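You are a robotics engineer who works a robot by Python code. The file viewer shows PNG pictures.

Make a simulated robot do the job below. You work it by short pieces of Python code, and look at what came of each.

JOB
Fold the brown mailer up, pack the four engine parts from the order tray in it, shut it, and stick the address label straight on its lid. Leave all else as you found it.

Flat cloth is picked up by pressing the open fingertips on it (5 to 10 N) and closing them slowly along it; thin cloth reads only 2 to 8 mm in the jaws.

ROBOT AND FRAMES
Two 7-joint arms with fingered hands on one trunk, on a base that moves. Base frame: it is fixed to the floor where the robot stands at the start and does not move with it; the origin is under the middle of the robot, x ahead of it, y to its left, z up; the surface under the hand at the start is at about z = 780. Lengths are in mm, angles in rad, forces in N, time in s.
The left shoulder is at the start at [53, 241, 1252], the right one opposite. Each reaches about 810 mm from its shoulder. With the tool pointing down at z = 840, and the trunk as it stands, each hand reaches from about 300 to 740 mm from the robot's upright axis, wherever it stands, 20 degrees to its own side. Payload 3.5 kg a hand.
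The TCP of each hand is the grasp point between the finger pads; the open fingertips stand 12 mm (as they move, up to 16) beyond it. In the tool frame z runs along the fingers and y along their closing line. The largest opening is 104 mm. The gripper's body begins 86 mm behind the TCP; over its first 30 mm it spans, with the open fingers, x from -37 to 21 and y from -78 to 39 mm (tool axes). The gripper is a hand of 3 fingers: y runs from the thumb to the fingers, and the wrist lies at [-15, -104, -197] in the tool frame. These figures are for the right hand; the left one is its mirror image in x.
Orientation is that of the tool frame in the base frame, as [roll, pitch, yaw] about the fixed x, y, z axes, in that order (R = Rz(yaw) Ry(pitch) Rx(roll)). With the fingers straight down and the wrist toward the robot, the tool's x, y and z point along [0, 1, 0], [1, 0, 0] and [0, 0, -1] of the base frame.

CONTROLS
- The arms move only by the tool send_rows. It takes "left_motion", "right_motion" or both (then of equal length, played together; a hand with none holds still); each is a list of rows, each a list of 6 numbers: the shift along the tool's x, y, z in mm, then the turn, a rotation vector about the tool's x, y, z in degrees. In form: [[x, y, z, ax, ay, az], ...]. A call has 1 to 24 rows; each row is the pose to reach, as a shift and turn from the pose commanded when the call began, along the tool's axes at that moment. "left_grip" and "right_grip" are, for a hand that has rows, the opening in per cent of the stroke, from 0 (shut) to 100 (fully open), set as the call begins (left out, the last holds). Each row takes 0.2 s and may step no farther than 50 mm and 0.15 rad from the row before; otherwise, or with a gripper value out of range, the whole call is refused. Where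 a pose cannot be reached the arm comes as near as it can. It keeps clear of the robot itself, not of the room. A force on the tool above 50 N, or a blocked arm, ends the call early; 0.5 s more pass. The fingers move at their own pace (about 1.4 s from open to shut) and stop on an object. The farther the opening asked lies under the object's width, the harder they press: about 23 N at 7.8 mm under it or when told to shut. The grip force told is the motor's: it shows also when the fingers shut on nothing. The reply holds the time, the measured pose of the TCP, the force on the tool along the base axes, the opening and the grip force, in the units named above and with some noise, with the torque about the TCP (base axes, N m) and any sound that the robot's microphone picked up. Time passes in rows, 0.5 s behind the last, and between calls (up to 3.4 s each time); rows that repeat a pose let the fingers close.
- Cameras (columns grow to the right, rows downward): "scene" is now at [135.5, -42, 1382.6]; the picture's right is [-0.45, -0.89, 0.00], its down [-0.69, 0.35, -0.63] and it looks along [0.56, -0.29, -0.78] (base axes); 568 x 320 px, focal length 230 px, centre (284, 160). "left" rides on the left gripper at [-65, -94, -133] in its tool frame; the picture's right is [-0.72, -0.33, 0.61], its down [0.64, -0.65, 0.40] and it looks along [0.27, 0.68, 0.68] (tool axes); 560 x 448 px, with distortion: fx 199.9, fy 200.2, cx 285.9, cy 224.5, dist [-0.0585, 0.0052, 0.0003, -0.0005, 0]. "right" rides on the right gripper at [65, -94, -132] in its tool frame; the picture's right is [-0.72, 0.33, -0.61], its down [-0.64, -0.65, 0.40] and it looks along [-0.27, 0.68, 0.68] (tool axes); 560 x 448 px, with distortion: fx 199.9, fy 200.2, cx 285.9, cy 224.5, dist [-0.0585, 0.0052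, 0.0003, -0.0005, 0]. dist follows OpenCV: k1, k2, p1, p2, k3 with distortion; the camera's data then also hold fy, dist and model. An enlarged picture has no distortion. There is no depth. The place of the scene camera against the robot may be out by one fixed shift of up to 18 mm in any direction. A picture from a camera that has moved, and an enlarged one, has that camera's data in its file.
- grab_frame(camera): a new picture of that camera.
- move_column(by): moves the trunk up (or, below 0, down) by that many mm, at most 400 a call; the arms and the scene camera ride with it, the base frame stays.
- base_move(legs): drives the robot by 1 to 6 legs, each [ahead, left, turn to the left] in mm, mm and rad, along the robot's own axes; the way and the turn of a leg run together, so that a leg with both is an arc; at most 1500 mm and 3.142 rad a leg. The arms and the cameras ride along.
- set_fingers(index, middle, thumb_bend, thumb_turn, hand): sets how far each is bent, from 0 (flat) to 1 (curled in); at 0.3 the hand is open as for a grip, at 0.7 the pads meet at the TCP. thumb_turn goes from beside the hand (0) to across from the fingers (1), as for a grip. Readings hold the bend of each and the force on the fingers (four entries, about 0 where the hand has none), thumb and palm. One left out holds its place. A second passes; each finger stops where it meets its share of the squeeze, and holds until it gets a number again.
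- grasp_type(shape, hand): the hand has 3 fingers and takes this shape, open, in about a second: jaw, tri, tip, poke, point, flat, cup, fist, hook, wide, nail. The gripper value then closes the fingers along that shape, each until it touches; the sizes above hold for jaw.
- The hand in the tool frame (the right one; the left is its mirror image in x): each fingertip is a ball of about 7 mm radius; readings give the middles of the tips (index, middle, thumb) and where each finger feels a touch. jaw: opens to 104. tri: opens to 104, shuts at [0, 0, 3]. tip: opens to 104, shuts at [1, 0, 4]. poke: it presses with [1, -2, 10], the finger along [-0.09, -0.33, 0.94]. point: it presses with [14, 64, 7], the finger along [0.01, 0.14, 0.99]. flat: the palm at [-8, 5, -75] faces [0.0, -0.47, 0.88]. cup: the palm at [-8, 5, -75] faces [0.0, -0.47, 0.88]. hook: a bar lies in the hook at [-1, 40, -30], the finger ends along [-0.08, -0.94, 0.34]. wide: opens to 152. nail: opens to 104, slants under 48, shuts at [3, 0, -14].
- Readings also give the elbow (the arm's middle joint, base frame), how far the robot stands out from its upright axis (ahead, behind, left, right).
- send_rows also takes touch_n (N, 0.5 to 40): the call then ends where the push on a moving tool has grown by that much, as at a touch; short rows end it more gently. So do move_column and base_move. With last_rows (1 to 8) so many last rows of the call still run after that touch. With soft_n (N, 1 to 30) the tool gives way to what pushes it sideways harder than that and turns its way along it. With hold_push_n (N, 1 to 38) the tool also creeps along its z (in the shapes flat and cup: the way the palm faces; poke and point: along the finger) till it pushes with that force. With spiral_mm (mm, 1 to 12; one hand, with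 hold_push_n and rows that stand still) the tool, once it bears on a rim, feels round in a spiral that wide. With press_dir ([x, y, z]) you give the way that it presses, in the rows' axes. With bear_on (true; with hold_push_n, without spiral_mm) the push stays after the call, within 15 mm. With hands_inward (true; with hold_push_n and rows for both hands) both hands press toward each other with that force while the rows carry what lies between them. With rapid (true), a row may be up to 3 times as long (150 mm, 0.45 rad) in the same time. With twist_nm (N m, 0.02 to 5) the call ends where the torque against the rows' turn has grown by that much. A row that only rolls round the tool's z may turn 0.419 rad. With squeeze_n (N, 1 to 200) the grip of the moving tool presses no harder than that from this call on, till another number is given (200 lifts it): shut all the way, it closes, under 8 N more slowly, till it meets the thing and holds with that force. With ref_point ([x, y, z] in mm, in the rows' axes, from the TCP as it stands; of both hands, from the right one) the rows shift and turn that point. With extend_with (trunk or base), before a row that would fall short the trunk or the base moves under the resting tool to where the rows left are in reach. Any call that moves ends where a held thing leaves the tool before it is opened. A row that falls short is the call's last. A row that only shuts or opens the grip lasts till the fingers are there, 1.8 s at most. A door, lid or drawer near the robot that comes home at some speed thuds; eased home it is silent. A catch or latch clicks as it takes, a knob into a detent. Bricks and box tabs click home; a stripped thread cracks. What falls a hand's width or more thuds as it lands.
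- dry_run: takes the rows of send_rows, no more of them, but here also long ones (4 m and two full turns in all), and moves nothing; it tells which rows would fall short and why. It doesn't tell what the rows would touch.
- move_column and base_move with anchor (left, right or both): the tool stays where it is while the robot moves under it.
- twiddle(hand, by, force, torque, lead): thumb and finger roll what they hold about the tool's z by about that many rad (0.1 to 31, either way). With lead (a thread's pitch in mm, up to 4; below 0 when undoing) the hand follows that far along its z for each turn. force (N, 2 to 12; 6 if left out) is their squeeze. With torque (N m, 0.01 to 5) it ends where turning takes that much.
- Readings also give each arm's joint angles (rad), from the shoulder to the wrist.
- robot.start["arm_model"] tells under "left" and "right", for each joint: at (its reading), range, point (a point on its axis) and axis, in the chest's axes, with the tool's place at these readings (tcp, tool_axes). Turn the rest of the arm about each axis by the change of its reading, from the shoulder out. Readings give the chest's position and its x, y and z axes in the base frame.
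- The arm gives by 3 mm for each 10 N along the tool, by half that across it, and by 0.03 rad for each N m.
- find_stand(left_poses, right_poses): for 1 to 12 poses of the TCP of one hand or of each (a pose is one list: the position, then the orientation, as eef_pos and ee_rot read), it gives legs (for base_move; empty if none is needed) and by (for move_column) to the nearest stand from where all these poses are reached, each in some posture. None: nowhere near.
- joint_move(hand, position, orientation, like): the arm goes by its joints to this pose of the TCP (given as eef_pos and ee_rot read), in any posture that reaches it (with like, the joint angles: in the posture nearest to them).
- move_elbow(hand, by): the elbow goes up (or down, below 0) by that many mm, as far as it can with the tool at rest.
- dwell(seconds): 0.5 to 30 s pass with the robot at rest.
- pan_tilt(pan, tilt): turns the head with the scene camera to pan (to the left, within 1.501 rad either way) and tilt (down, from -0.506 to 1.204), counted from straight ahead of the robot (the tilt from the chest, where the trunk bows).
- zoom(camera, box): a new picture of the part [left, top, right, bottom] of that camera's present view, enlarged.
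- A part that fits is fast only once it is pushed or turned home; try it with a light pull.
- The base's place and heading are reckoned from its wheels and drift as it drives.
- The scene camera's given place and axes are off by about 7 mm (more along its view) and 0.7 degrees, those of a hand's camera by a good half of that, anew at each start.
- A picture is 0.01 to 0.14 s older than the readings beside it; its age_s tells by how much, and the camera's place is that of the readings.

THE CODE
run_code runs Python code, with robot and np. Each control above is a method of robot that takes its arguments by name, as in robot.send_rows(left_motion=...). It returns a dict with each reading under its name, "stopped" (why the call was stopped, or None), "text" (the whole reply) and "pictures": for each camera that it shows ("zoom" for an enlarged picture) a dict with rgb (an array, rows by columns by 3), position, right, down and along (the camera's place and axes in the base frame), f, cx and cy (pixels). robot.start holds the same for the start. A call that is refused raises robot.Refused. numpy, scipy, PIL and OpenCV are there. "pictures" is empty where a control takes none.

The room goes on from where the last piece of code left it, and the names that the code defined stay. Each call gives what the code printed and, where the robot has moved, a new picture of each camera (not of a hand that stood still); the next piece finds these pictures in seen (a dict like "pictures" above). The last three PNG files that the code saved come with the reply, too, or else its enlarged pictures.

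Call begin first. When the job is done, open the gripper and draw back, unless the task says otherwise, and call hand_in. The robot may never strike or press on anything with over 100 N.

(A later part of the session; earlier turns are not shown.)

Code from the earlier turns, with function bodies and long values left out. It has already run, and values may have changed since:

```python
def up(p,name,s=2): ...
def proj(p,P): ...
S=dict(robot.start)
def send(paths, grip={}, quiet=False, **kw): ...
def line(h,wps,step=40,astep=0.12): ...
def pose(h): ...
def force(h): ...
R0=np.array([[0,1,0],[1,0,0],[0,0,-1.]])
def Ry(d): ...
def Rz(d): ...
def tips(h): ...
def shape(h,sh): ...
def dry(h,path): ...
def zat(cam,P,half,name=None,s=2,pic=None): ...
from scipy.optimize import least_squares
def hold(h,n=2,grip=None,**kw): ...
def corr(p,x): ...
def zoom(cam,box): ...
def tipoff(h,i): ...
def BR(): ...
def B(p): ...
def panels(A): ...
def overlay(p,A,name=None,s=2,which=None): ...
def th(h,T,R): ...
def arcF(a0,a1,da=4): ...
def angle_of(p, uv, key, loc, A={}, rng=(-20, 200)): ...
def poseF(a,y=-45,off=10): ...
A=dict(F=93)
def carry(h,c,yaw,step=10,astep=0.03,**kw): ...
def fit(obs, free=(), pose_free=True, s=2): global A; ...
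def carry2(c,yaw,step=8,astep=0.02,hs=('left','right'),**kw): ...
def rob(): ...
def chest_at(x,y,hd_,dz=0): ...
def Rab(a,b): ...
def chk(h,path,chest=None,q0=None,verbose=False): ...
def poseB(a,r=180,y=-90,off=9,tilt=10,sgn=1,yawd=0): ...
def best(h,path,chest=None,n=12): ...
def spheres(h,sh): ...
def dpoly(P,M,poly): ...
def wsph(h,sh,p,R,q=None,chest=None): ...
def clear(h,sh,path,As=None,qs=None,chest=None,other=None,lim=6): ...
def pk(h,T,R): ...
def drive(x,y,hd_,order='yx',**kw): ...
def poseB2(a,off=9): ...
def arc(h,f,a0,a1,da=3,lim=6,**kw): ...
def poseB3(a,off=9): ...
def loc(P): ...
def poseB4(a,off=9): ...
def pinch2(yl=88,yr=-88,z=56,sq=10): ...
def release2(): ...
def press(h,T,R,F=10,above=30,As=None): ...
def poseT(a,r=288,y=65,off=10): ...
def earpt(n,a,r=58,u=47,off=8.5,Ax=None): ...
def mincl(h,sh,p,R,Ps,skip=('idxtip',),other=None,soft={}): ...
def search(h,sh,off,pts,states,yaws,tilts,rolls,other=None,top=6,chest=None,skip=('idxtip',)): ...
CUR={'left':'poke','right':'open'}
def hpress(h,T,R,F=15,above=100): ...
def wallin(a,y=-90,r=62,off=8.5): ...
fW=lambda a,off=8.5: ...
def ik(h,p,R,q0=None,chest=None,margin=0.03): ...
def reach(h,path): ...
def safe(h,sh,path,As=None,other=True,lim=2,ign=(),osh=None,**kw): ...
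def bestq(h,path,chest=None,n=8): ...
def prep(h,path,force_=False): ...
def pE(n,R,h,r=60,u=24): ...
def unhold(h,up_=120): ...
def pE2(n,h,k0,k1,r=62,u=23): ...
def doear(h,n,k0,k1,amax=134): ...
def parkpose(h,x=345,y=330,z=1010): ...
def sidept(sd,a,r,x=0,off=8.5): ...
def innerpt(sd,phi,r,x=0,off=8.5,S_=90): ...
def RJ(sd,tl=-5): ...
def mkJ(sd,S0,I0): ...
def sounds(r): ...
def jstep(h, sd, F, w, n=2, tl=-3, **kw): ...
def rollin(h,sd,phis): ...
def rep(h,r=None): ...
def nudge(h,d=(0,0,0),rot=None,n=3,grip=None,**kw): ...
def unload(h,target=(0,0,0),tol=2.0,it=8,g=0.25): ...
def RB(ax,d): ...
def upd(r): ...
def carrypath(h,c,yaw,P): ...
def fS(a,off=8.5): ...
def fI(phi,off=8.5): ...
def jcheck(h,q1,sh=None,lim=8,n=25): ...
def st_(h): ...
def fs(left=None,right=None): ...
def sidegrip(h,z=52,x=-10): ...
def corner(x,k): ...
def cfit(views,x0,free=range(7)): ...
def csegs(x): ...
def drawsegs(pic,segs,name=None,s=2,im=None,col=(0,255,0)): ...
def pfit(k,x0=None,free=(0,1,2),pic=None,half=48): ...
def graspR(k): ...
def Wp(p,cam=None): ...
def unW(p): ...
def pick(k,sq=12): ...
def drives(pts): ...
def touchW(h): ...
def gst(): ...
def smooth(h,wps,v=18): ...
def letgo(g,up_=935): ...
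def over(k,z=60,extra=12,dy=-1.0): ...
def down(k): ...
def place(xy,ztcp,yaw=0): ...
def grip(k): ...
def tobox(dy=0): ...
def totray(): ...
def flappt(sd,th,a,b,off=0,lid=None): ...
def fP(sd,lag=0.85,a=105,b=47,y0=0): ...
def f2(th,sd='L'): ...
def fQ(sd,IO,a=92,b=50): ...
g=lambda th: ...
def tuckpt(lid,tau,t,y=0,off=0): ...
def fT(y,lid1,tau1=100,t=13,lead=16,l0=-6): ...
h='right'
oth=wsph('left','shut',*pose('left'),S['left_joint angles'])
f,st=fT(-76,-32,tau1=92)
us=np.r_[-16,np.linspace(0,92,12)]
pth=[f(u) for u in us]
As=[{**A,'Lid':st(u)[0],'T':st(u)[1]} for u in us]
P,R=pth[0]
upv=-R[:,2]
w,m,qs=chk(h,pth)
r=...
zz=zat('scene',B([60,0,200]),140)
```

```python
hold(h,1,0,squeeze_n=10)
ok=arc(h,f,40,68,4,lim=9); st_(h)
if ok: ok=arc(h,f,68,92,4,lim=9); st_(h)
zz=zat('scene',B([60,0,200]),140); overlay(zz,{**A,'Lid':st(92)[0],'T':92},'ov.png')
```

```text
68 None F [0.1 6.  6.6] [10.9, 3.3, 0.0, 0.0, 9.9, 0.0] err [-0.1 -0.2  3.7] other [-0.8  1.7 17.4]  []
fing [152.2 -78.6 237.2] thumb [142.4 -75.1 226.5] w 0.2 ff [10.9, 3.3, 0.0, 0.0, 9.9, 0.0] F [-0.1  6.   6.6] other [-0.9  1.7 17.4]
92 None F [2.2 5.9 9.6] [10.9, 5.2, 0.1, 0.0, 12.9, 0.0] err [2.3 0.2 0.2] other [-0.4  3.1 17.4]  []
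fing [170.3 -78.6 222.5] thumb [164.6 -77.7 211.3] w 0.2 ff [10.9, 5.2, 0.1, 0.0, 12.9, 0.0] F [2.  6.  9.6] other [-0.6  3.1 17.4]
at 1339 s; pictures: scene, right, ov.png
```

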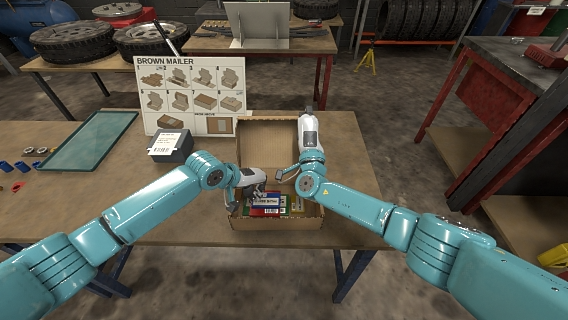

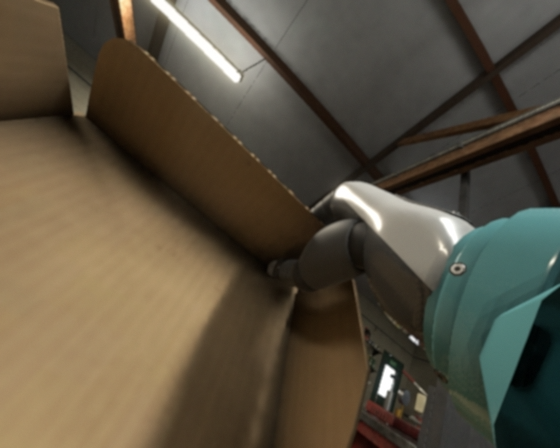

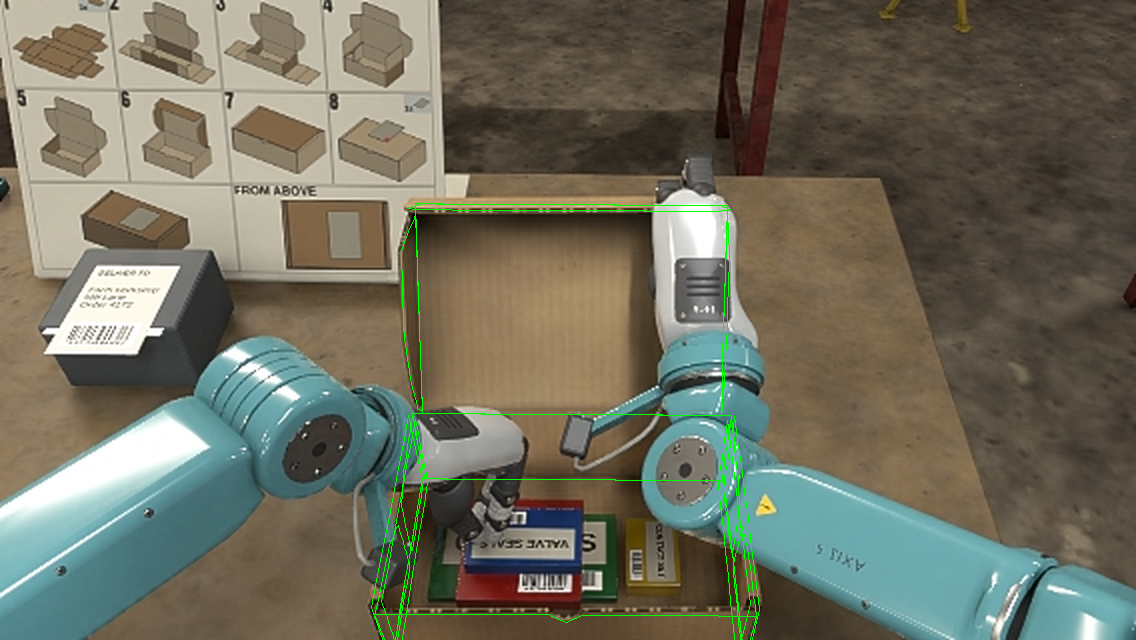

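```python
def fb(u):
    lid=np.interp(u,[0,1],[-32,-6]); tau=np.interp(u,[0,1],[92,52]); lead=np.interp(u,[0,1],[16,2])
    R=BR()@Ry(-(lid+A['B']-90+tau+lead))@R0
    return tuckpt(lid,tau,13,-75)+np.array([0,0,2.5])-R@[0,0,3.5],R
hold(h,1,0,squeeze_n=6)
ok=arc(h,fb,0,1,0.08,lim=10); st_(h)
hold(h,4,28,squeeze_n=200); CUR[h]=28.; print(force(h),S[h+'_finger forces'])
p0,R=pose(h); r=send({h:line(h,[(p0-R[:,2]*85,None)],step=15)},quiet=True); print(r['stopped'],force(h))
zz=zat('scene',B([60,0,200]),140); overlay(zz,{**A,'Lid':-6,'T':52},'ov.png')
```

```text
1 None F [1.  2.5 1.9] [6.0, 1.7, 0.1, 0.1, 5.7, 0.1] err [-1.  -3.2 -3.1] other [ 0.1  1.9 17.6]  []
fing [104.2 -79.8 246.8] thumb [ 94.2 -78.4 237.4] w 0.2 ff [6.0, 1.7, 0.1, 0.1, 5.7, 0.1] F [0.9 2.5 1.9] other [ 0.1  1.9 17.6]
[-0.6 -0.5 -0.2] [0.1, 0.0, 0.1, 0.0, 0.0, 0.0]
None [0.5 0.1 0.1]
at 1347 s; pictures: scene, right, ov.png
```

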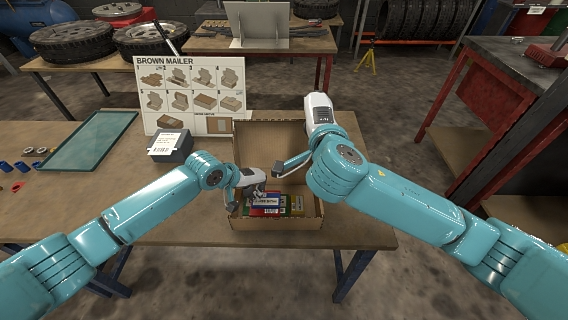

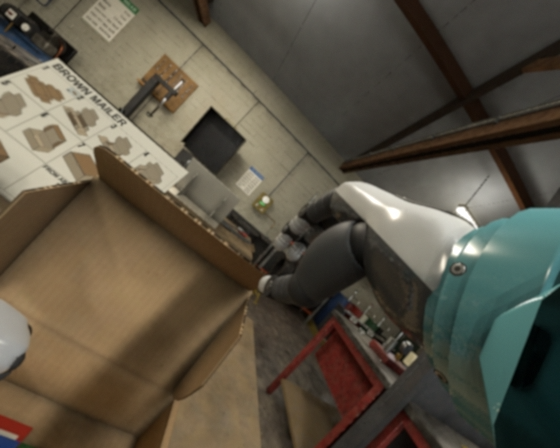

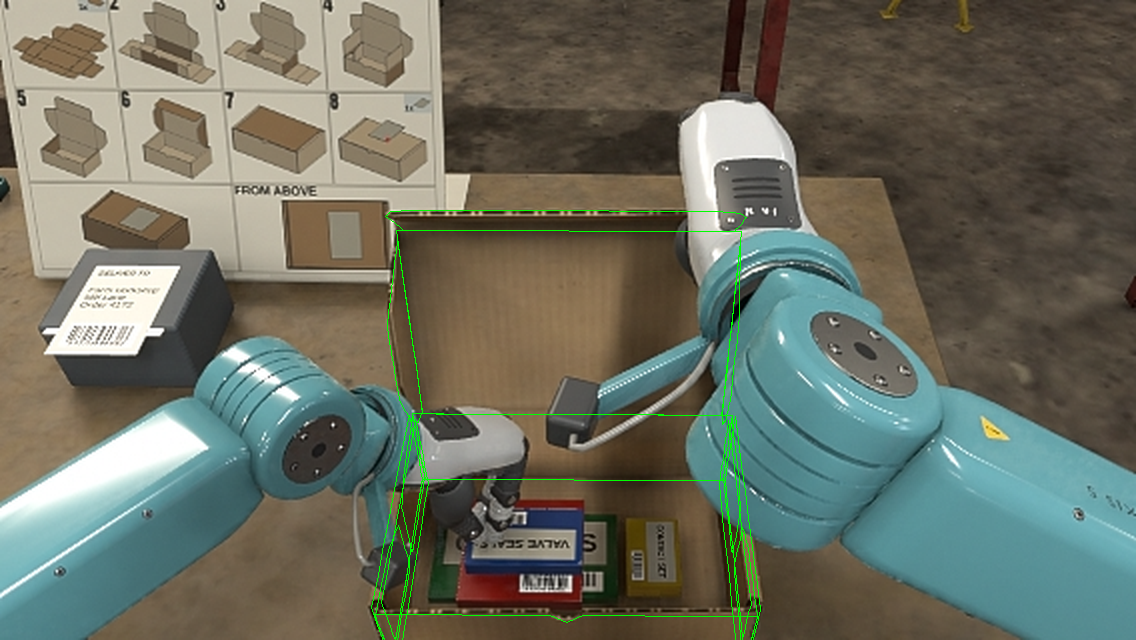

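```python
A.update(Lid=-6,T=53)
safe('right',28.,line('right',[(B([-20,-140,330]),BR()@Rz(20)@Ry(-20)@R0),(B([-60,-240,280]),BR()@Rz(45)@R0)],step=35))
unhold('left',60)
safe('left','shut',line('left',[(B([-45,70,150]),None),(B([-70,170,200]),None),(B([-60,250,220]),None)],step=30))
shape('right','point'); CUR['right']='point'; IO=tipoff('right',0); print(IO,[tipoff('right',i) for i in(1,2)])
def closing(u):
    # u: lid's lean from the vertical (deg)
    tau=np.interp(u,[-9,10,33,44,54,80],[53,54,62,82,104,104]); t=64-8*np.radians(u+tau-44)
    return u-(A['B']-90),tau,t
def fC(yaw,pitch=0,y=0):
    R=BR()@Ry(-pitch)@Rz(yaw)@R0
    def f(u,off=8.8):
        lid,tau,t=closing(u); return tuckpt(lid,tau,t,y,off)-R@IO,R
    return f
us=np.linspace(-9,72,10); As=[{**A,'Lid':closing(u)[0],'T':closing(u)[1]} for u in us]
for xr,yr,hdg,dz in((-140,0,-22,0),(-140,0,-22,-60),(-120,20,-17,-60),(-160,20,-27,-60)):
    ch=chest_at(xr,yr,hdg,dz)
    for yaw in(20,45):
        f=fC(yaw); pth=[f(u) for u in us]; o=bestq('right',pth,chest=ch,n=4)
        print((xr,yr,hdg,dz),yaw,[(a[0],a[1],np.round(a[2][0],1).tolist(),np.round(a[2][-1],1).tolist()) for a in o[:1]],{k:v for k,v in clear('right','point',pth,As,lim=4).items() if 'idx' not in k})
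    Rb=BR()@Rz(-80)@R0; o=bestq('left',[(B([104,45,150]),Rb),(B([104,45,50]),Rb)],chest=ch,n=4); print('   left',[(a[0],a[1],np.round(a[2][-1],1).tolist()) for a in o[:1]])
```

```text
[13.8 65.8 -1.5] [array([-10.1,  -7.9, -54.9]), array([ 18.9,  33.1, -27.2])]
(-140, 0, -22, 0) 20 [(np.float64(0.0), np.float64(0.19), [1.6, -0.2, -1.5, 1.0, 1.1, -1.1, 0.6], [1.0, 0.0, -1.5, 1.6, 0.4, -1.2, 0.9])] {}
(-140, 0, -22, 0) 45 [(np.float64(0.1), np.float64(0.14), [1.6, -0.3, -1.4, 0.7, 1.5, -1.0, -0.3], [1.0, 0.1, -1.4, 1.5, 0.8, -0.9, 0.2])] {}
   left [(np.float64(0.0), np.float64(0.64), [1.0, 0.5, -0.8, 0.7, 1.5, -1.1, -1.3])]
(-140, 0, -22, -60) 20 [(np.float64(0.0), np.float64(0.18), [1.8, -0.2, -1.5, 1.0, 1.3, -1.1, 0.6], [1.2, 0.1, -1.6, 1.7, 0.6, -1.3, 1.0])] {}
(-140, 0, -22, -60) 45 [(np.float64(0.1), np.float64(0.11), [1.7, -0.3, -1.4, 0.6, 1.6, -1.1, -0.3], [1.2, 0.1, -1.4, 1.6, 0.9, -1.0, 0.3])] {}
   left [(np.float64(0.0), np.float64(0.77), [1.1, 0.6, -0.9, 0.9, 1.6, -1.1, -1.1])]
(-120, 20, -17, -60) 20 [(np.float64(0.0), np.float64(0.43), [1.8, 0.0, -1.5, 1.3, 1.2, -1.2, 0.7], [1.2, 0.2, -1.6, 1.9, 0.5, -1.3, 1.2])] {}
(-120, 20, -17, -60) 45 [(np.float64(0.0), np.float64(0.44), [1.7, 0.0, -1.3, 1.1, 1.5, -1.1, -0.0], [1.1, 0.3, -1.4, 1.8, 0.8, -1.1, 0.4])] {}
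   left [(np.float64(0.0), np.float64(0.79), [1.1, 0.5, -1.0, 0.9, 1.5, -1.1, -1.0])]
(-160, 20, -27, -60) 20 [] {}
(-160, 20, -27, -60) 45 [] {}
   left [(np.float64(0.0), np.float64(0.77), [1.0, 0.7, -0.8, 0.9, 1.6, -1.1, -1.1])]
at 1355 s; pictures: scene, right, left
```

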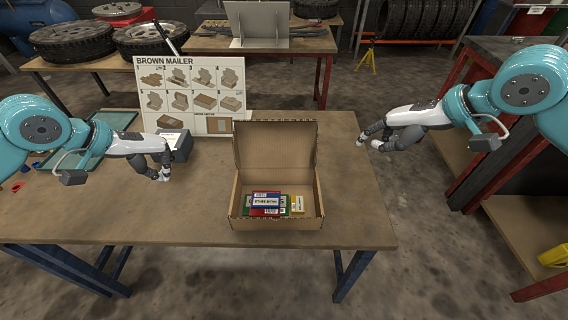

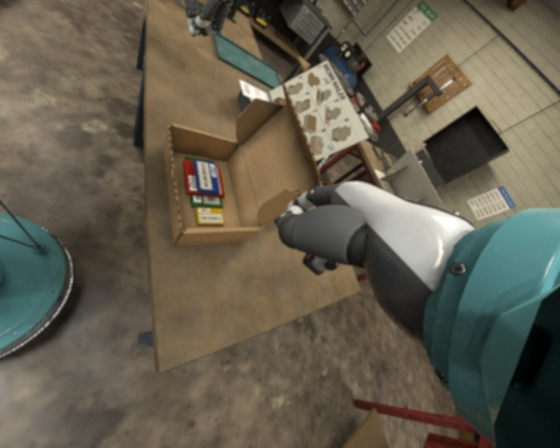

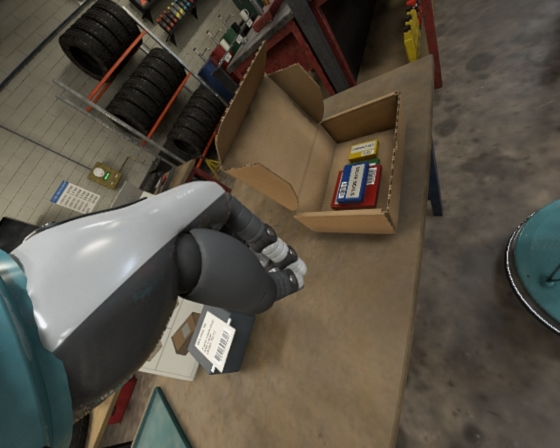

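```python
safe('left','shut',line('left',[(np.array([290,400,1060.]),None)],step=35))
safe('right','point',line('right',[(np.array([340,-230,1130.]),None)],step=35))
r=upd(robot.move_column(by=-60))
drive(-112,8,-15,order='d')
upd(robot.pan_tilt(pan=0.22,tilt=0.8)); print(pose('left')[0],pose('right')[0])
zz=zat('scene',B([20,0,140]),150); overlay(zz,A,'ov.png')
```

```text
drive None [-116.6    9.9  -14.7] [515.0, 240.0, 603.0, 552.0]
[377.8 301.4 999.5] [ 283.8 -327.  1071.1]
at 1363 s; pictures: scene, right, left, ov.png
```

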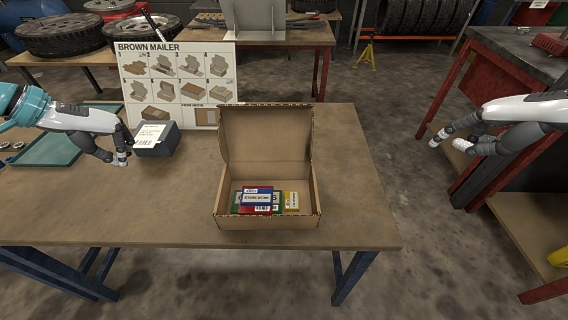

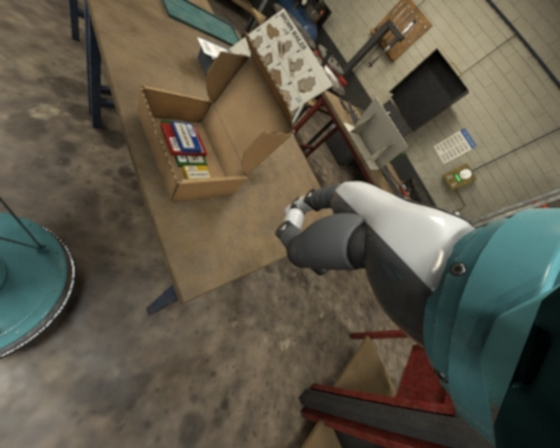

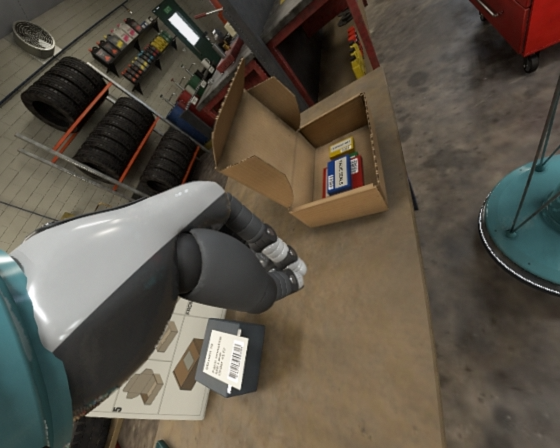

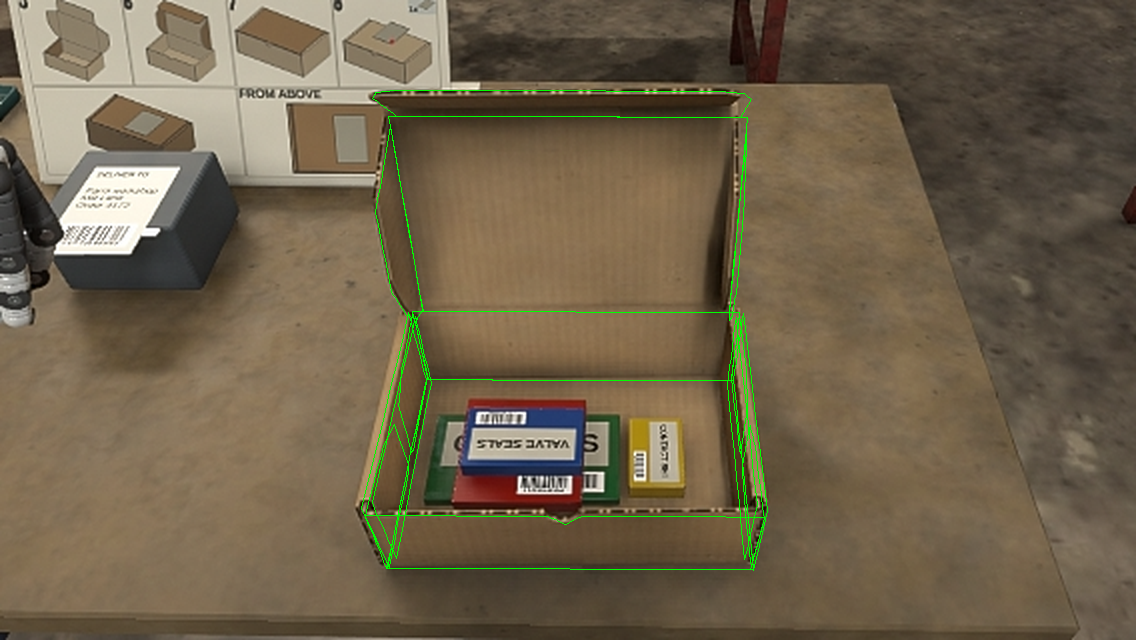

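```python
fit([(zz,'F',(-77,123),(362,511)),(zz,'F',(-77,-123),(763,510)),(zz,'base',(-82,125),(386,566)),(zz,'base',(-82,-125),(751,566)),(zz,'F',(-66.5,0),(562,520)),(zz,'base',(81,117),(431,378)),(zz,'base',(81,-117),(725,379))],free=('F',))
zl=zoom('left',[185,45,425,237]); overlay(zl,A,'ov.png'); up(zl,'a.png')
```

```text
fit [411.    9.5 782.5] -2.03 {'F': 88.0} res [ 0.9 -0.1 -1.   0.8 -0.3 -0.2  0.1  0.1  0.9 -0.5  2.3  0.7 -3.   0.2]
at 1363 s; pictures: ov.png, a.png
```

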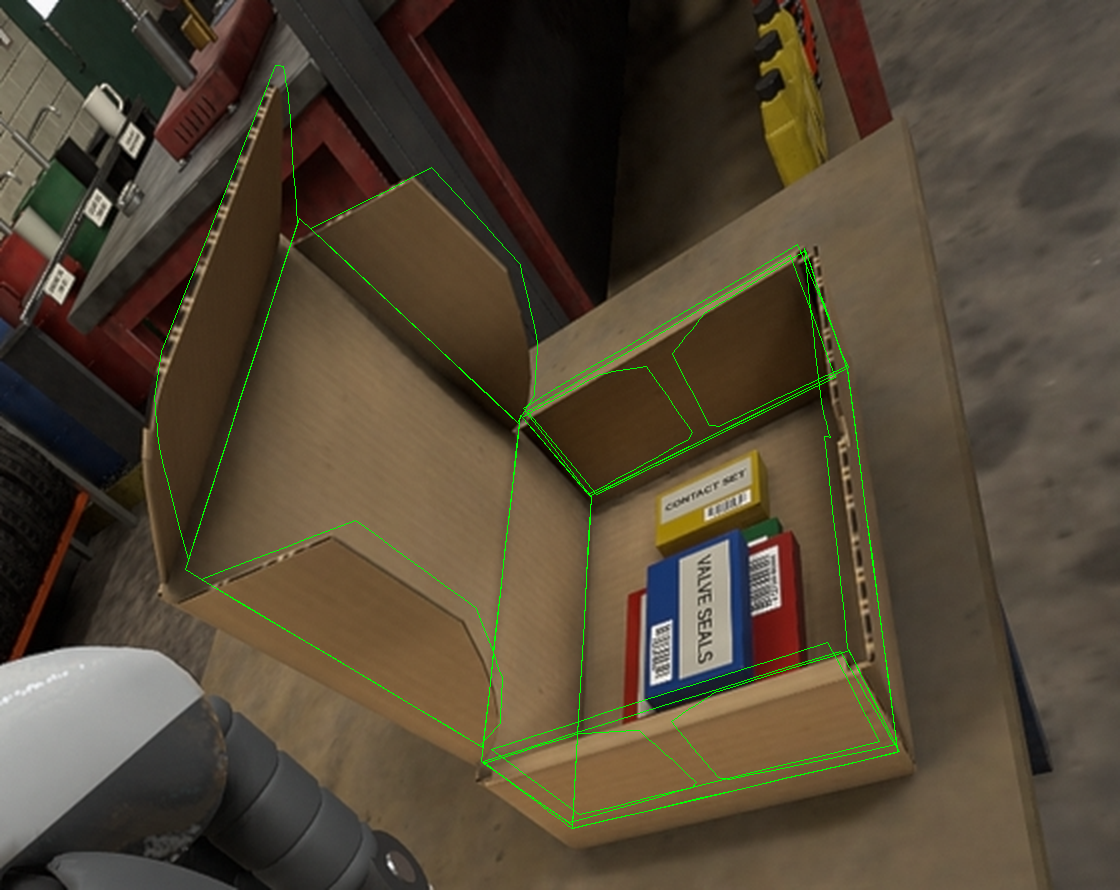

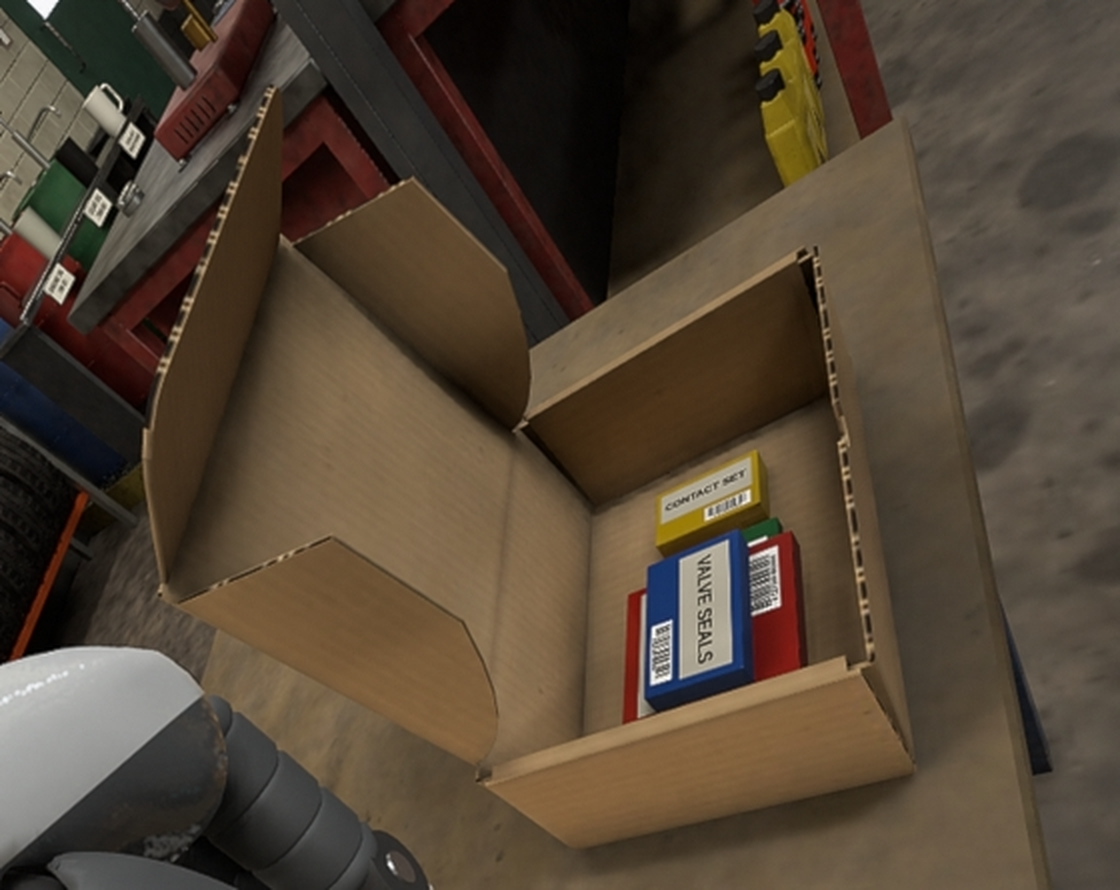

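```python
ob=[('base',(-82,126),(913,773)),('base',(82,126),(583,848)),('base',(81,-116),(593,505)),('SL',(82.5,79.3),(487,786)),('SL',(-82.5,79.3),(860,670)),('F',(-77,-123),(815,248)),('F',(-77,123),(871,662)),('F',(-66.5,0),(848,440)),
('Lid',(159,115),(162,596)),('Lid',(159,-115),(283,236)),('DL',(129,68.5),(331,537)),('DL',(70,68.5),(464,621)),('DR',(129,-68.5),(413,179)),('DR',(70,-68.5),(507,269)),('T',(52,110),(146,432)),('T',(66,-104),(272,88))]
keys=['F','B','Lid','T','DL','DR']
def res(x):
    q=corr(zl,x[:6]); P=panels({**A,**dict(zip(keys,x[6:]))}); o=[]
    for n,ab,uv in ob:
        Q=(P[n][0]@[ab[0],ab[1],0,1])[:3]; o+=list((proj(q,Q)[0]-np.array(uv)/2)*np.linalg.norm(Q-q['position'])/q['f'])
    return np.r_[o,x[:6]*0.03,(x[6:]-[A[k] for k in keys])*0.05]
so=least_squares(res,np.r_[np.zeros(6),[A[k] for k in keys]]); print(so.x,np.round(so.fun[:32],1))
Rl=pose('left')[1]; print('in tool frame',Rl.T@so.x[:3],Rl.T@so.x[3:6])
overlay(corr(zl,so.x[:6]),{**A,**dict(zip(keys,so.x[6:]))},'ov.png')
```

```text
[ 12.2  -8.9  -7.7 -10.1   6.  -14.1  87.2  86.8  -8.7  58.4  89.8  98.4] [ 2.3 -1.8 -3.7 -0.3  0.3  6.3 -0.7 -4.2  0.7 -3.3  0.3  1.1  0.8 -1.7 -0.8  0.5  0.5 -3.   0.7 -1.7 -0.6 -0.7 -0.1  0.6 -0.2 -1.1  1.1  1.3 -1.9 12.3  0.6
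 -3.8]
in tool frame [ 6.  13.9  7.7] [ -5.7 -10.3  14.1]
at 1363 s; pictures: ov.png
```

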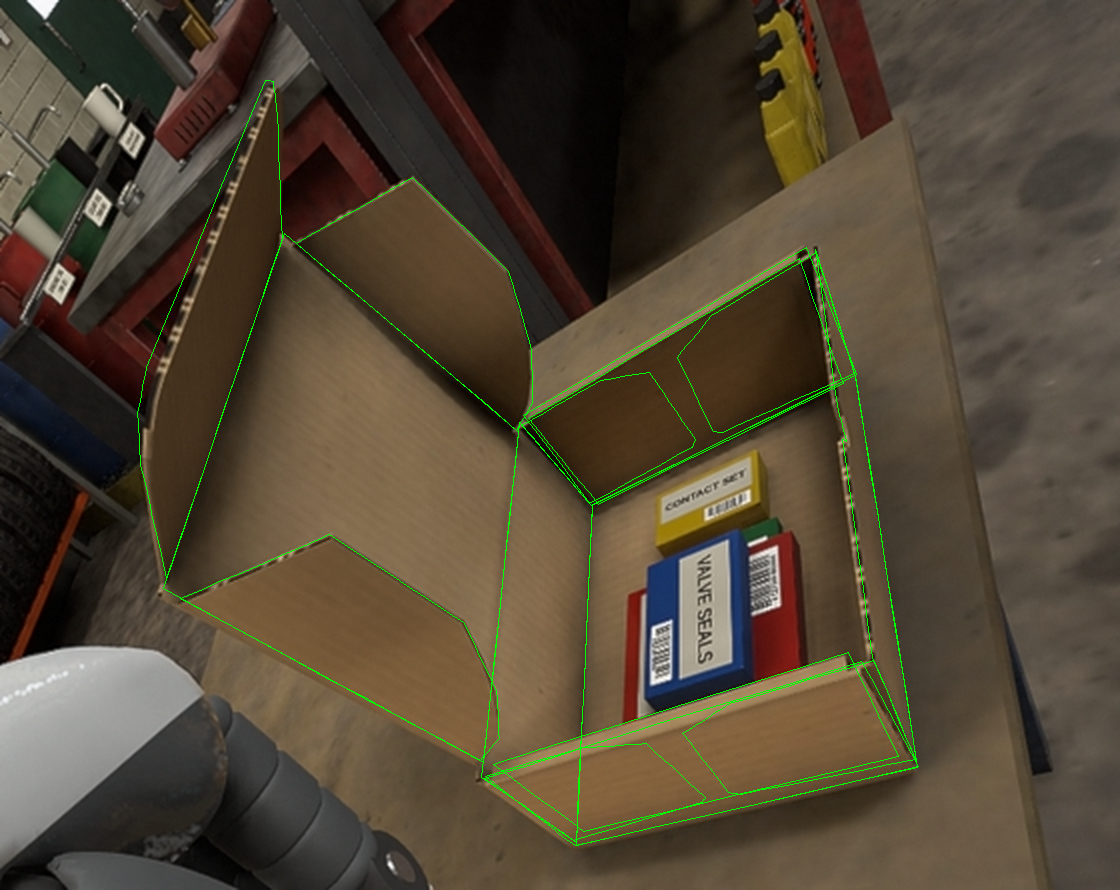

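```python
A.update(F=87.5,B=87,Lid=-8,T=58,DL=91,DR=97)
h='right'; IO=tipoff(h,0); print(IO)
def closing(u):
    tau=np.interp(u,[-11,10,33,44,54,80],[58,59,66,84,105,105]); t=60-8*np.radians(u+tau-47)
    return u-(A['B']-90),tau,t
def fC(yaw,pitch=0,y=0):
    R=BR()@Ry(-pitch)@Rz(yaw)@R0
    def f(u,off=9.3):
        lid,tau,t=closing(u); return tuckpt(lid,tau,t,y,off)-R@IO,R
    return f
def Ac(u): return {**A,'Lid':closing(u)[0],'T':closing(u)[1]}
f=fC(40); P,R=f(-11,25)
safe(h,'point',line(h,[(np.array([370,-190,1150.]),R),(P+[0,0,30],R),(P,R)],step=30))
us=np.linspace(-11,72,12); print(chk(h,[f(u) for u in us])[:2],dry(h,[f(u) for u in us])[:60])
r=send({h:line(h,[f(-11,12)],step=5)+[f(-11,12)]},quiet=True); print(S[h+'_finger forces'],tipoff(h,0))
ok=arc(h,f,-11,15,2.5,lim=6); print(touchW(h)[0],tipoff(h,0))
zz=zat('scene',B([20,0,140]),150); overlay(zz,Ac(15),'ov.png')
zl=zoom('left',[185,45,425,237]); XL=so.x[:6].copy(); overlay(corr(zl,XL),Ac(15),'ov2.png')
```

```text
[14.3 62.6 -0.4]
(np.float64(0.0), np.float64(0.49)) every row is in reach
right fingertips at the last pose, as 
[0.0, 0.0, 0.0, 0.0, 0.0, 0.0] [14.3 62.6 -0.4]
15 None F [-0.   0.4  0.9] [0.9, 0.0, 0.0, 0.1, 0.0, 0.0] err [-0.6 -0.8  0.8] other [-0.2 -0.6  0.3]  []
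[402.3, 9.0, 1030.9] [13.9 63.7  0.4]
at 1370 s; pictures: scene, right, ov.png, ov2.png
```

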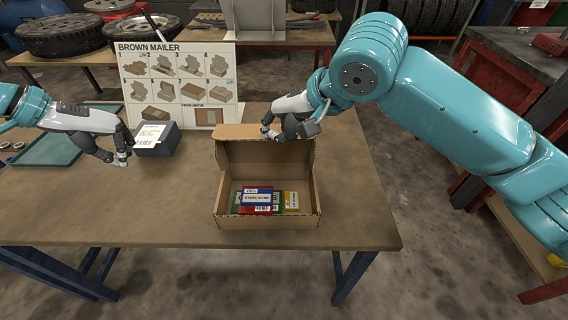

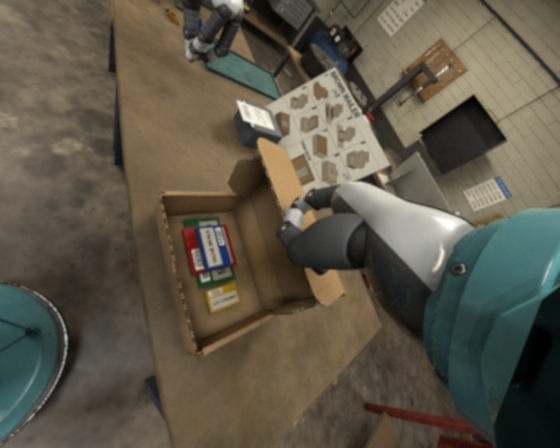

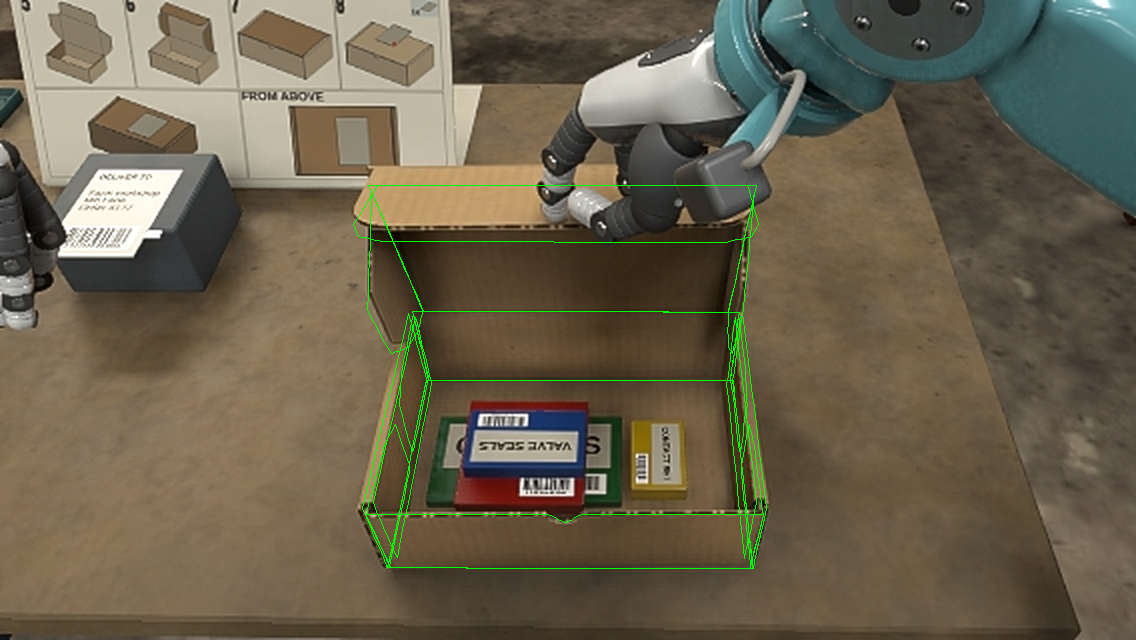

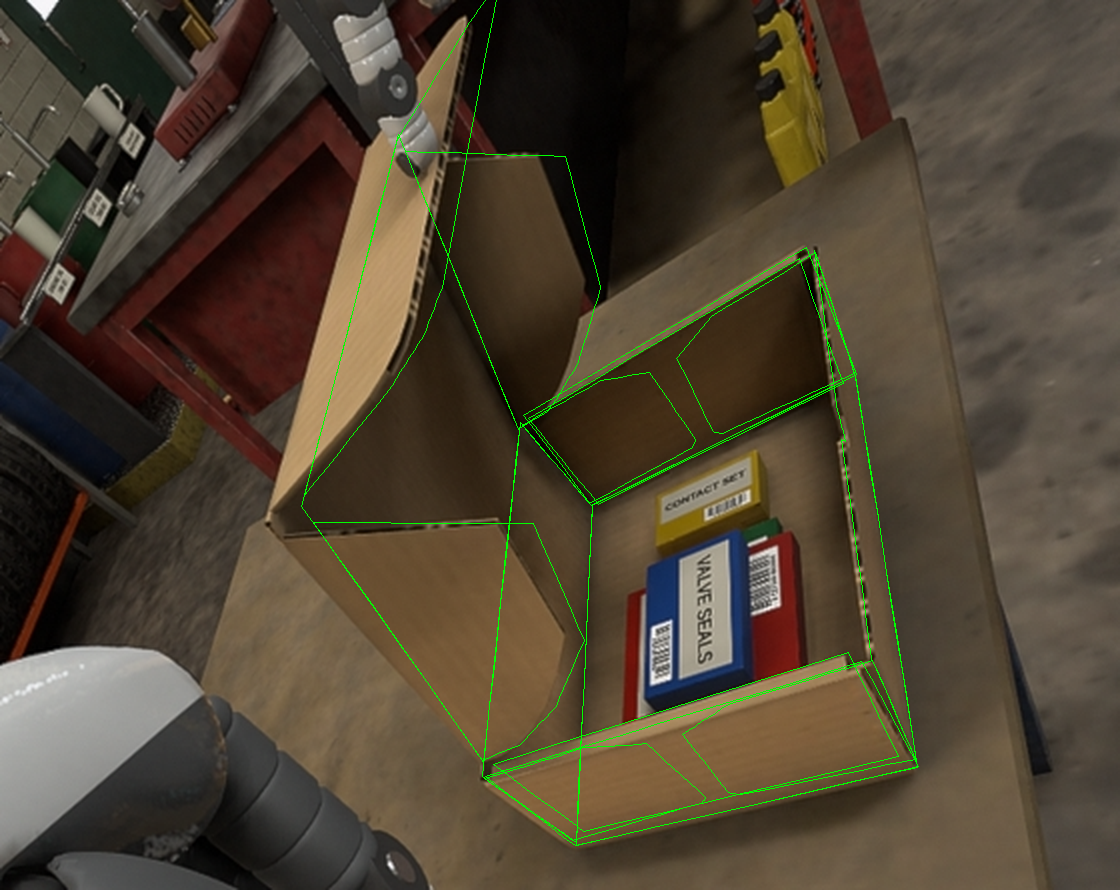

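```python
def afit(obs,keys,A0,tl=False):
    def res(x):
        P=panels({**A0,**dict(zip(keys,x))}); o=[]
        for q,n,ab,uv in obs:
            M=P[n][0]
            if ab[1] is None:      # a point anywhere on the line a=const
                Q=[(M@[ab[0]+(x[-1] if tl and n=='T' else 0),b,0,1])[:3] for b in(-60,60)]; U=proj(q,Q); d=U[1]-U[0]; d/=np.linalg.norm(d); e=np.array(uv)/2-U[0]
                o+=[(d[0]*e[1]-d[1]*e[0])*np.linalg.norm(Q[0]-q['position'])/q['f']]
            else:
                Q=(M@[ab[0],ab[1],0,1])[:3]; o+=list((proj(q,Q)[0]-np.array(uv)/2)*np.linalg.norm(Q-q['position'])/q['f'])
        return np.array(o)
    so=least_squares(res,[A0[k] for k in keys]+([0] if tl else [])); print(dict(zip(keys+['dlen'],np.round(so.x,1))),np.round(so.fun,1)); return so.x
zc=corr(zl,XL)
x=afit([(zc,'Lid',(159,115),(268,522)),(zc,'DL',(129,68.5),(499,519)),(zc,'DL',(70,68.5),(565,634)),(zc,'DR',(129,-68.5),(539,155)),(zc,'T',(72,None),(432,215)),(zc,'T',(72,None),(460,65)),
 (zz,'Lid',(159,None),(450,167)),(zz,'T',(72,None),(450,227))],['Lid','T'],Ac(15),tl=True)
M=panels({**A,'Lid':x[0],'T':x[1]})['T'][0]; print(np.linalg.inv(M)@np.r_[tips(h)[0],1],np.linalg.inv(M)@np.r_[touchW(h)[0],1])
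```

```text
{'Lid': np.float64(13.3), 'T': np.float64(67.0), 'dlen': np.float64(1.9)} [ 0.5 -1.7 -0.9  0.1 -0.1 -0.  -0.5 -0.7 -0.8  0.9  0.7  0. ]
[66.8 -0.5 -5.3  1. ] [67.8 -0.8  0.4  1. ]
at 1370 s; pictures: none, as the robot has not moved
```

```python
R=pose(h)[1]; IO=tipoff(h,0)
pth=[(tuckpt(l,67-0.3*(13.3-l),66.8,0,5.5)-R@IO,R) for l in np.linspace(13.3,0,6)]+[(tuckpt(0,63,64,0,o)-R@IO,R) for o in(10,15,20,20)]
r=send({h:pth},quiet=True); print(S[h+'_finger forces'])
zz=zat('scene',B([20,0,140]),150); overlay(zz,{**A,'Lid':0,'T':63},'ov.png')
zl=zoom('left',[185,35,425,227]); zc=corr(zl,XL); overlay(zc,{**A,'Lid':0,'T':63},'ov2.png')
```

```text
[0.0, 0.0, 0.0, 0.0, 0.0, 0.0]
at 1372 s; pictures: scene, right, ov.png, ov2.png
```

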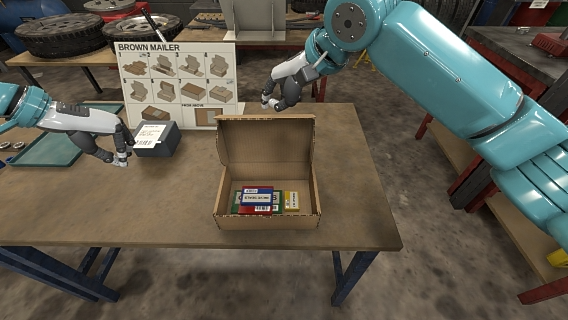

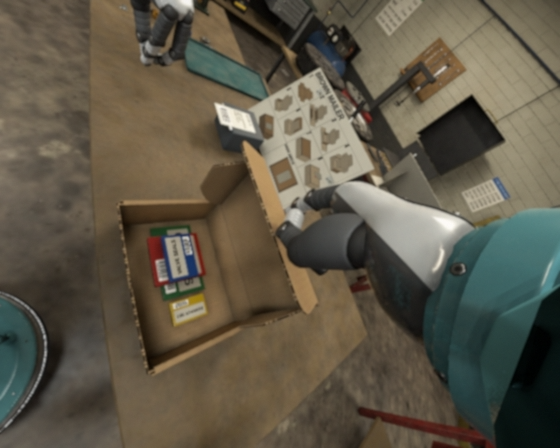

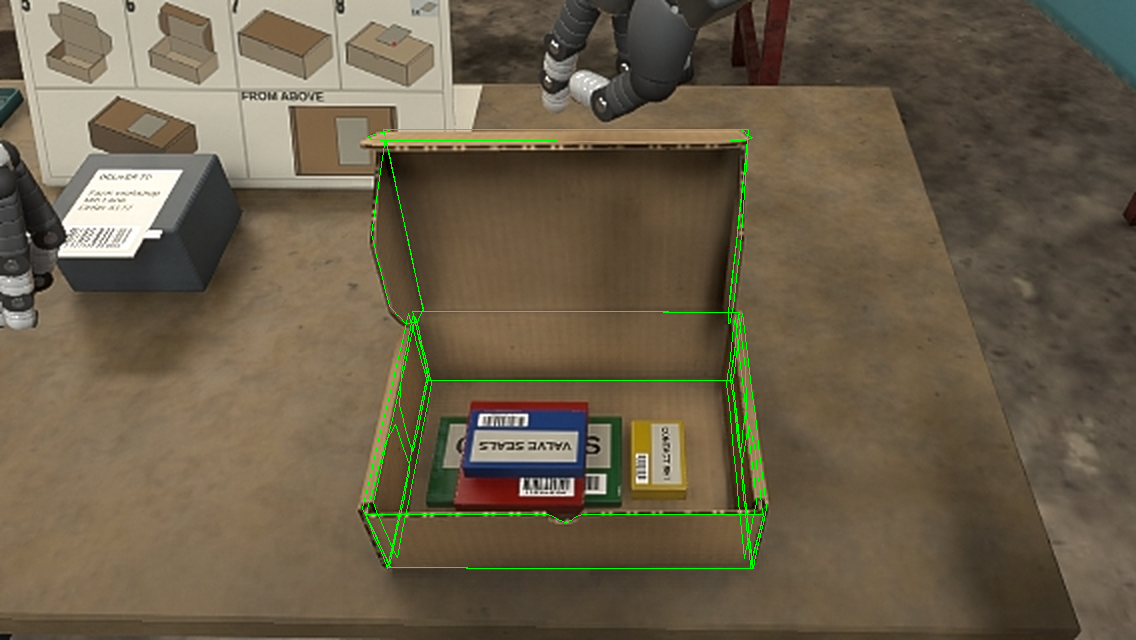

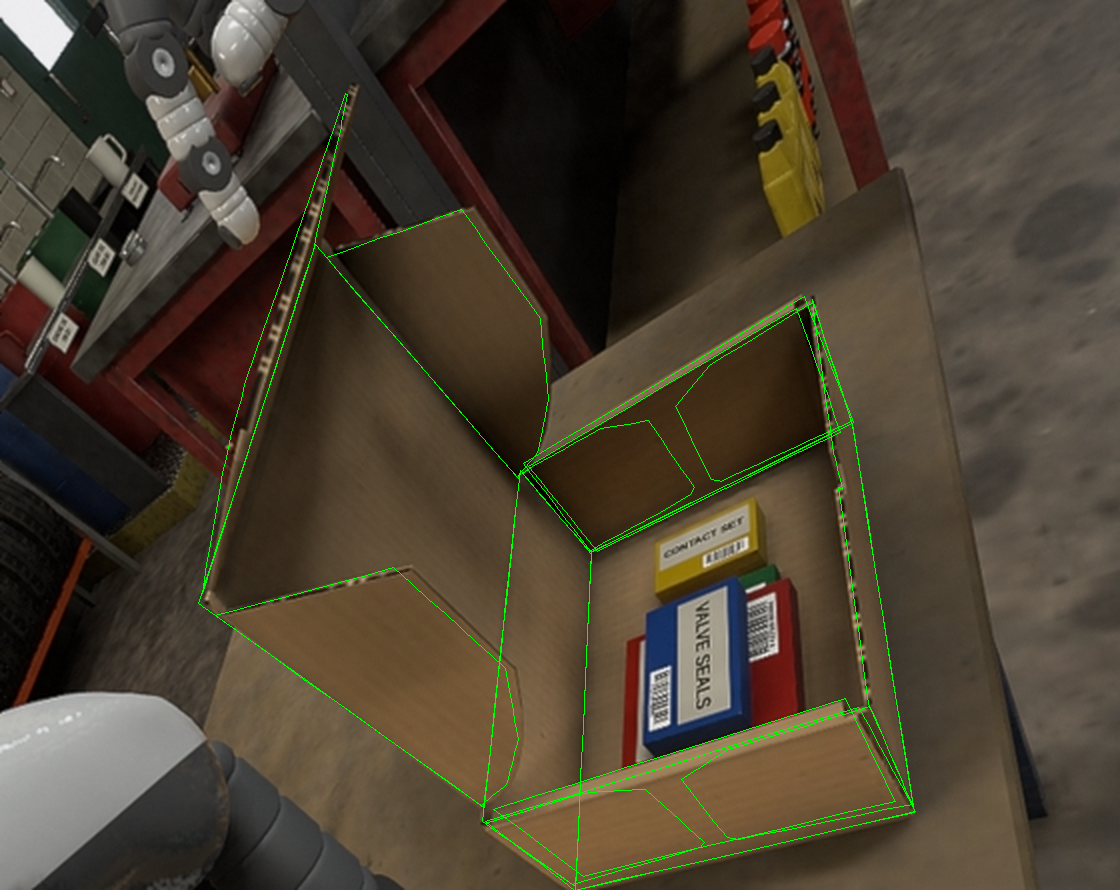

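```python
A.update(Lid=1.8,T=66.5)
def closing(u):
    tau=np.interp(u,[-1.2,10,33,44,54,80],[66.5,68,73,88,105,105]); t=56-6*np.radians(u+tau-65)
    return u-(A['B']-90),tau,t
def fC(R,y=0):
    def f(u,off=6.5):
        lid,tau,t=closing(u); return tuckpt(lid,tau,t,y,off)-R@IO,R
    return f
f=fC(BR()@Rz(40)@R0,y=-1)
r=send({h:line(h,[f(-1.2,16),f(-1.2,7)],step=4)+[f(-1.2,7)]},quiet=True); print(S[h+'_finger forces'])
ok=arc(h,f,-1.2,30,2.5,lim=6); print(loc(np.array(touchW(h)[0])),tipoff(h,0))
zz=zat('scene',B([20,0,140]),150); overlay(zz,Ac(30),'ov.png')
zl=zoom('left',[185,35,425,227]); zc=corr(zl,XL); overlay(zc,Ac(30),'ov2.png')
```

```text
[0.8, 0.0, 0.0, 0.1, 0.0, 0.0]
30 None F [ 0.6 -0.1  2.1] [2.4, 0.1, 0.0, 0.0, 0.1, 0.0] err [ 0.5  0.8 -0.4] other [-0.9 -0.1  0.8]  []
[-38.6   0.2 206.2] [13.9 63.7  0.4]
at 1377 s; pictures: scene, right, ov.png, ov2.png
```

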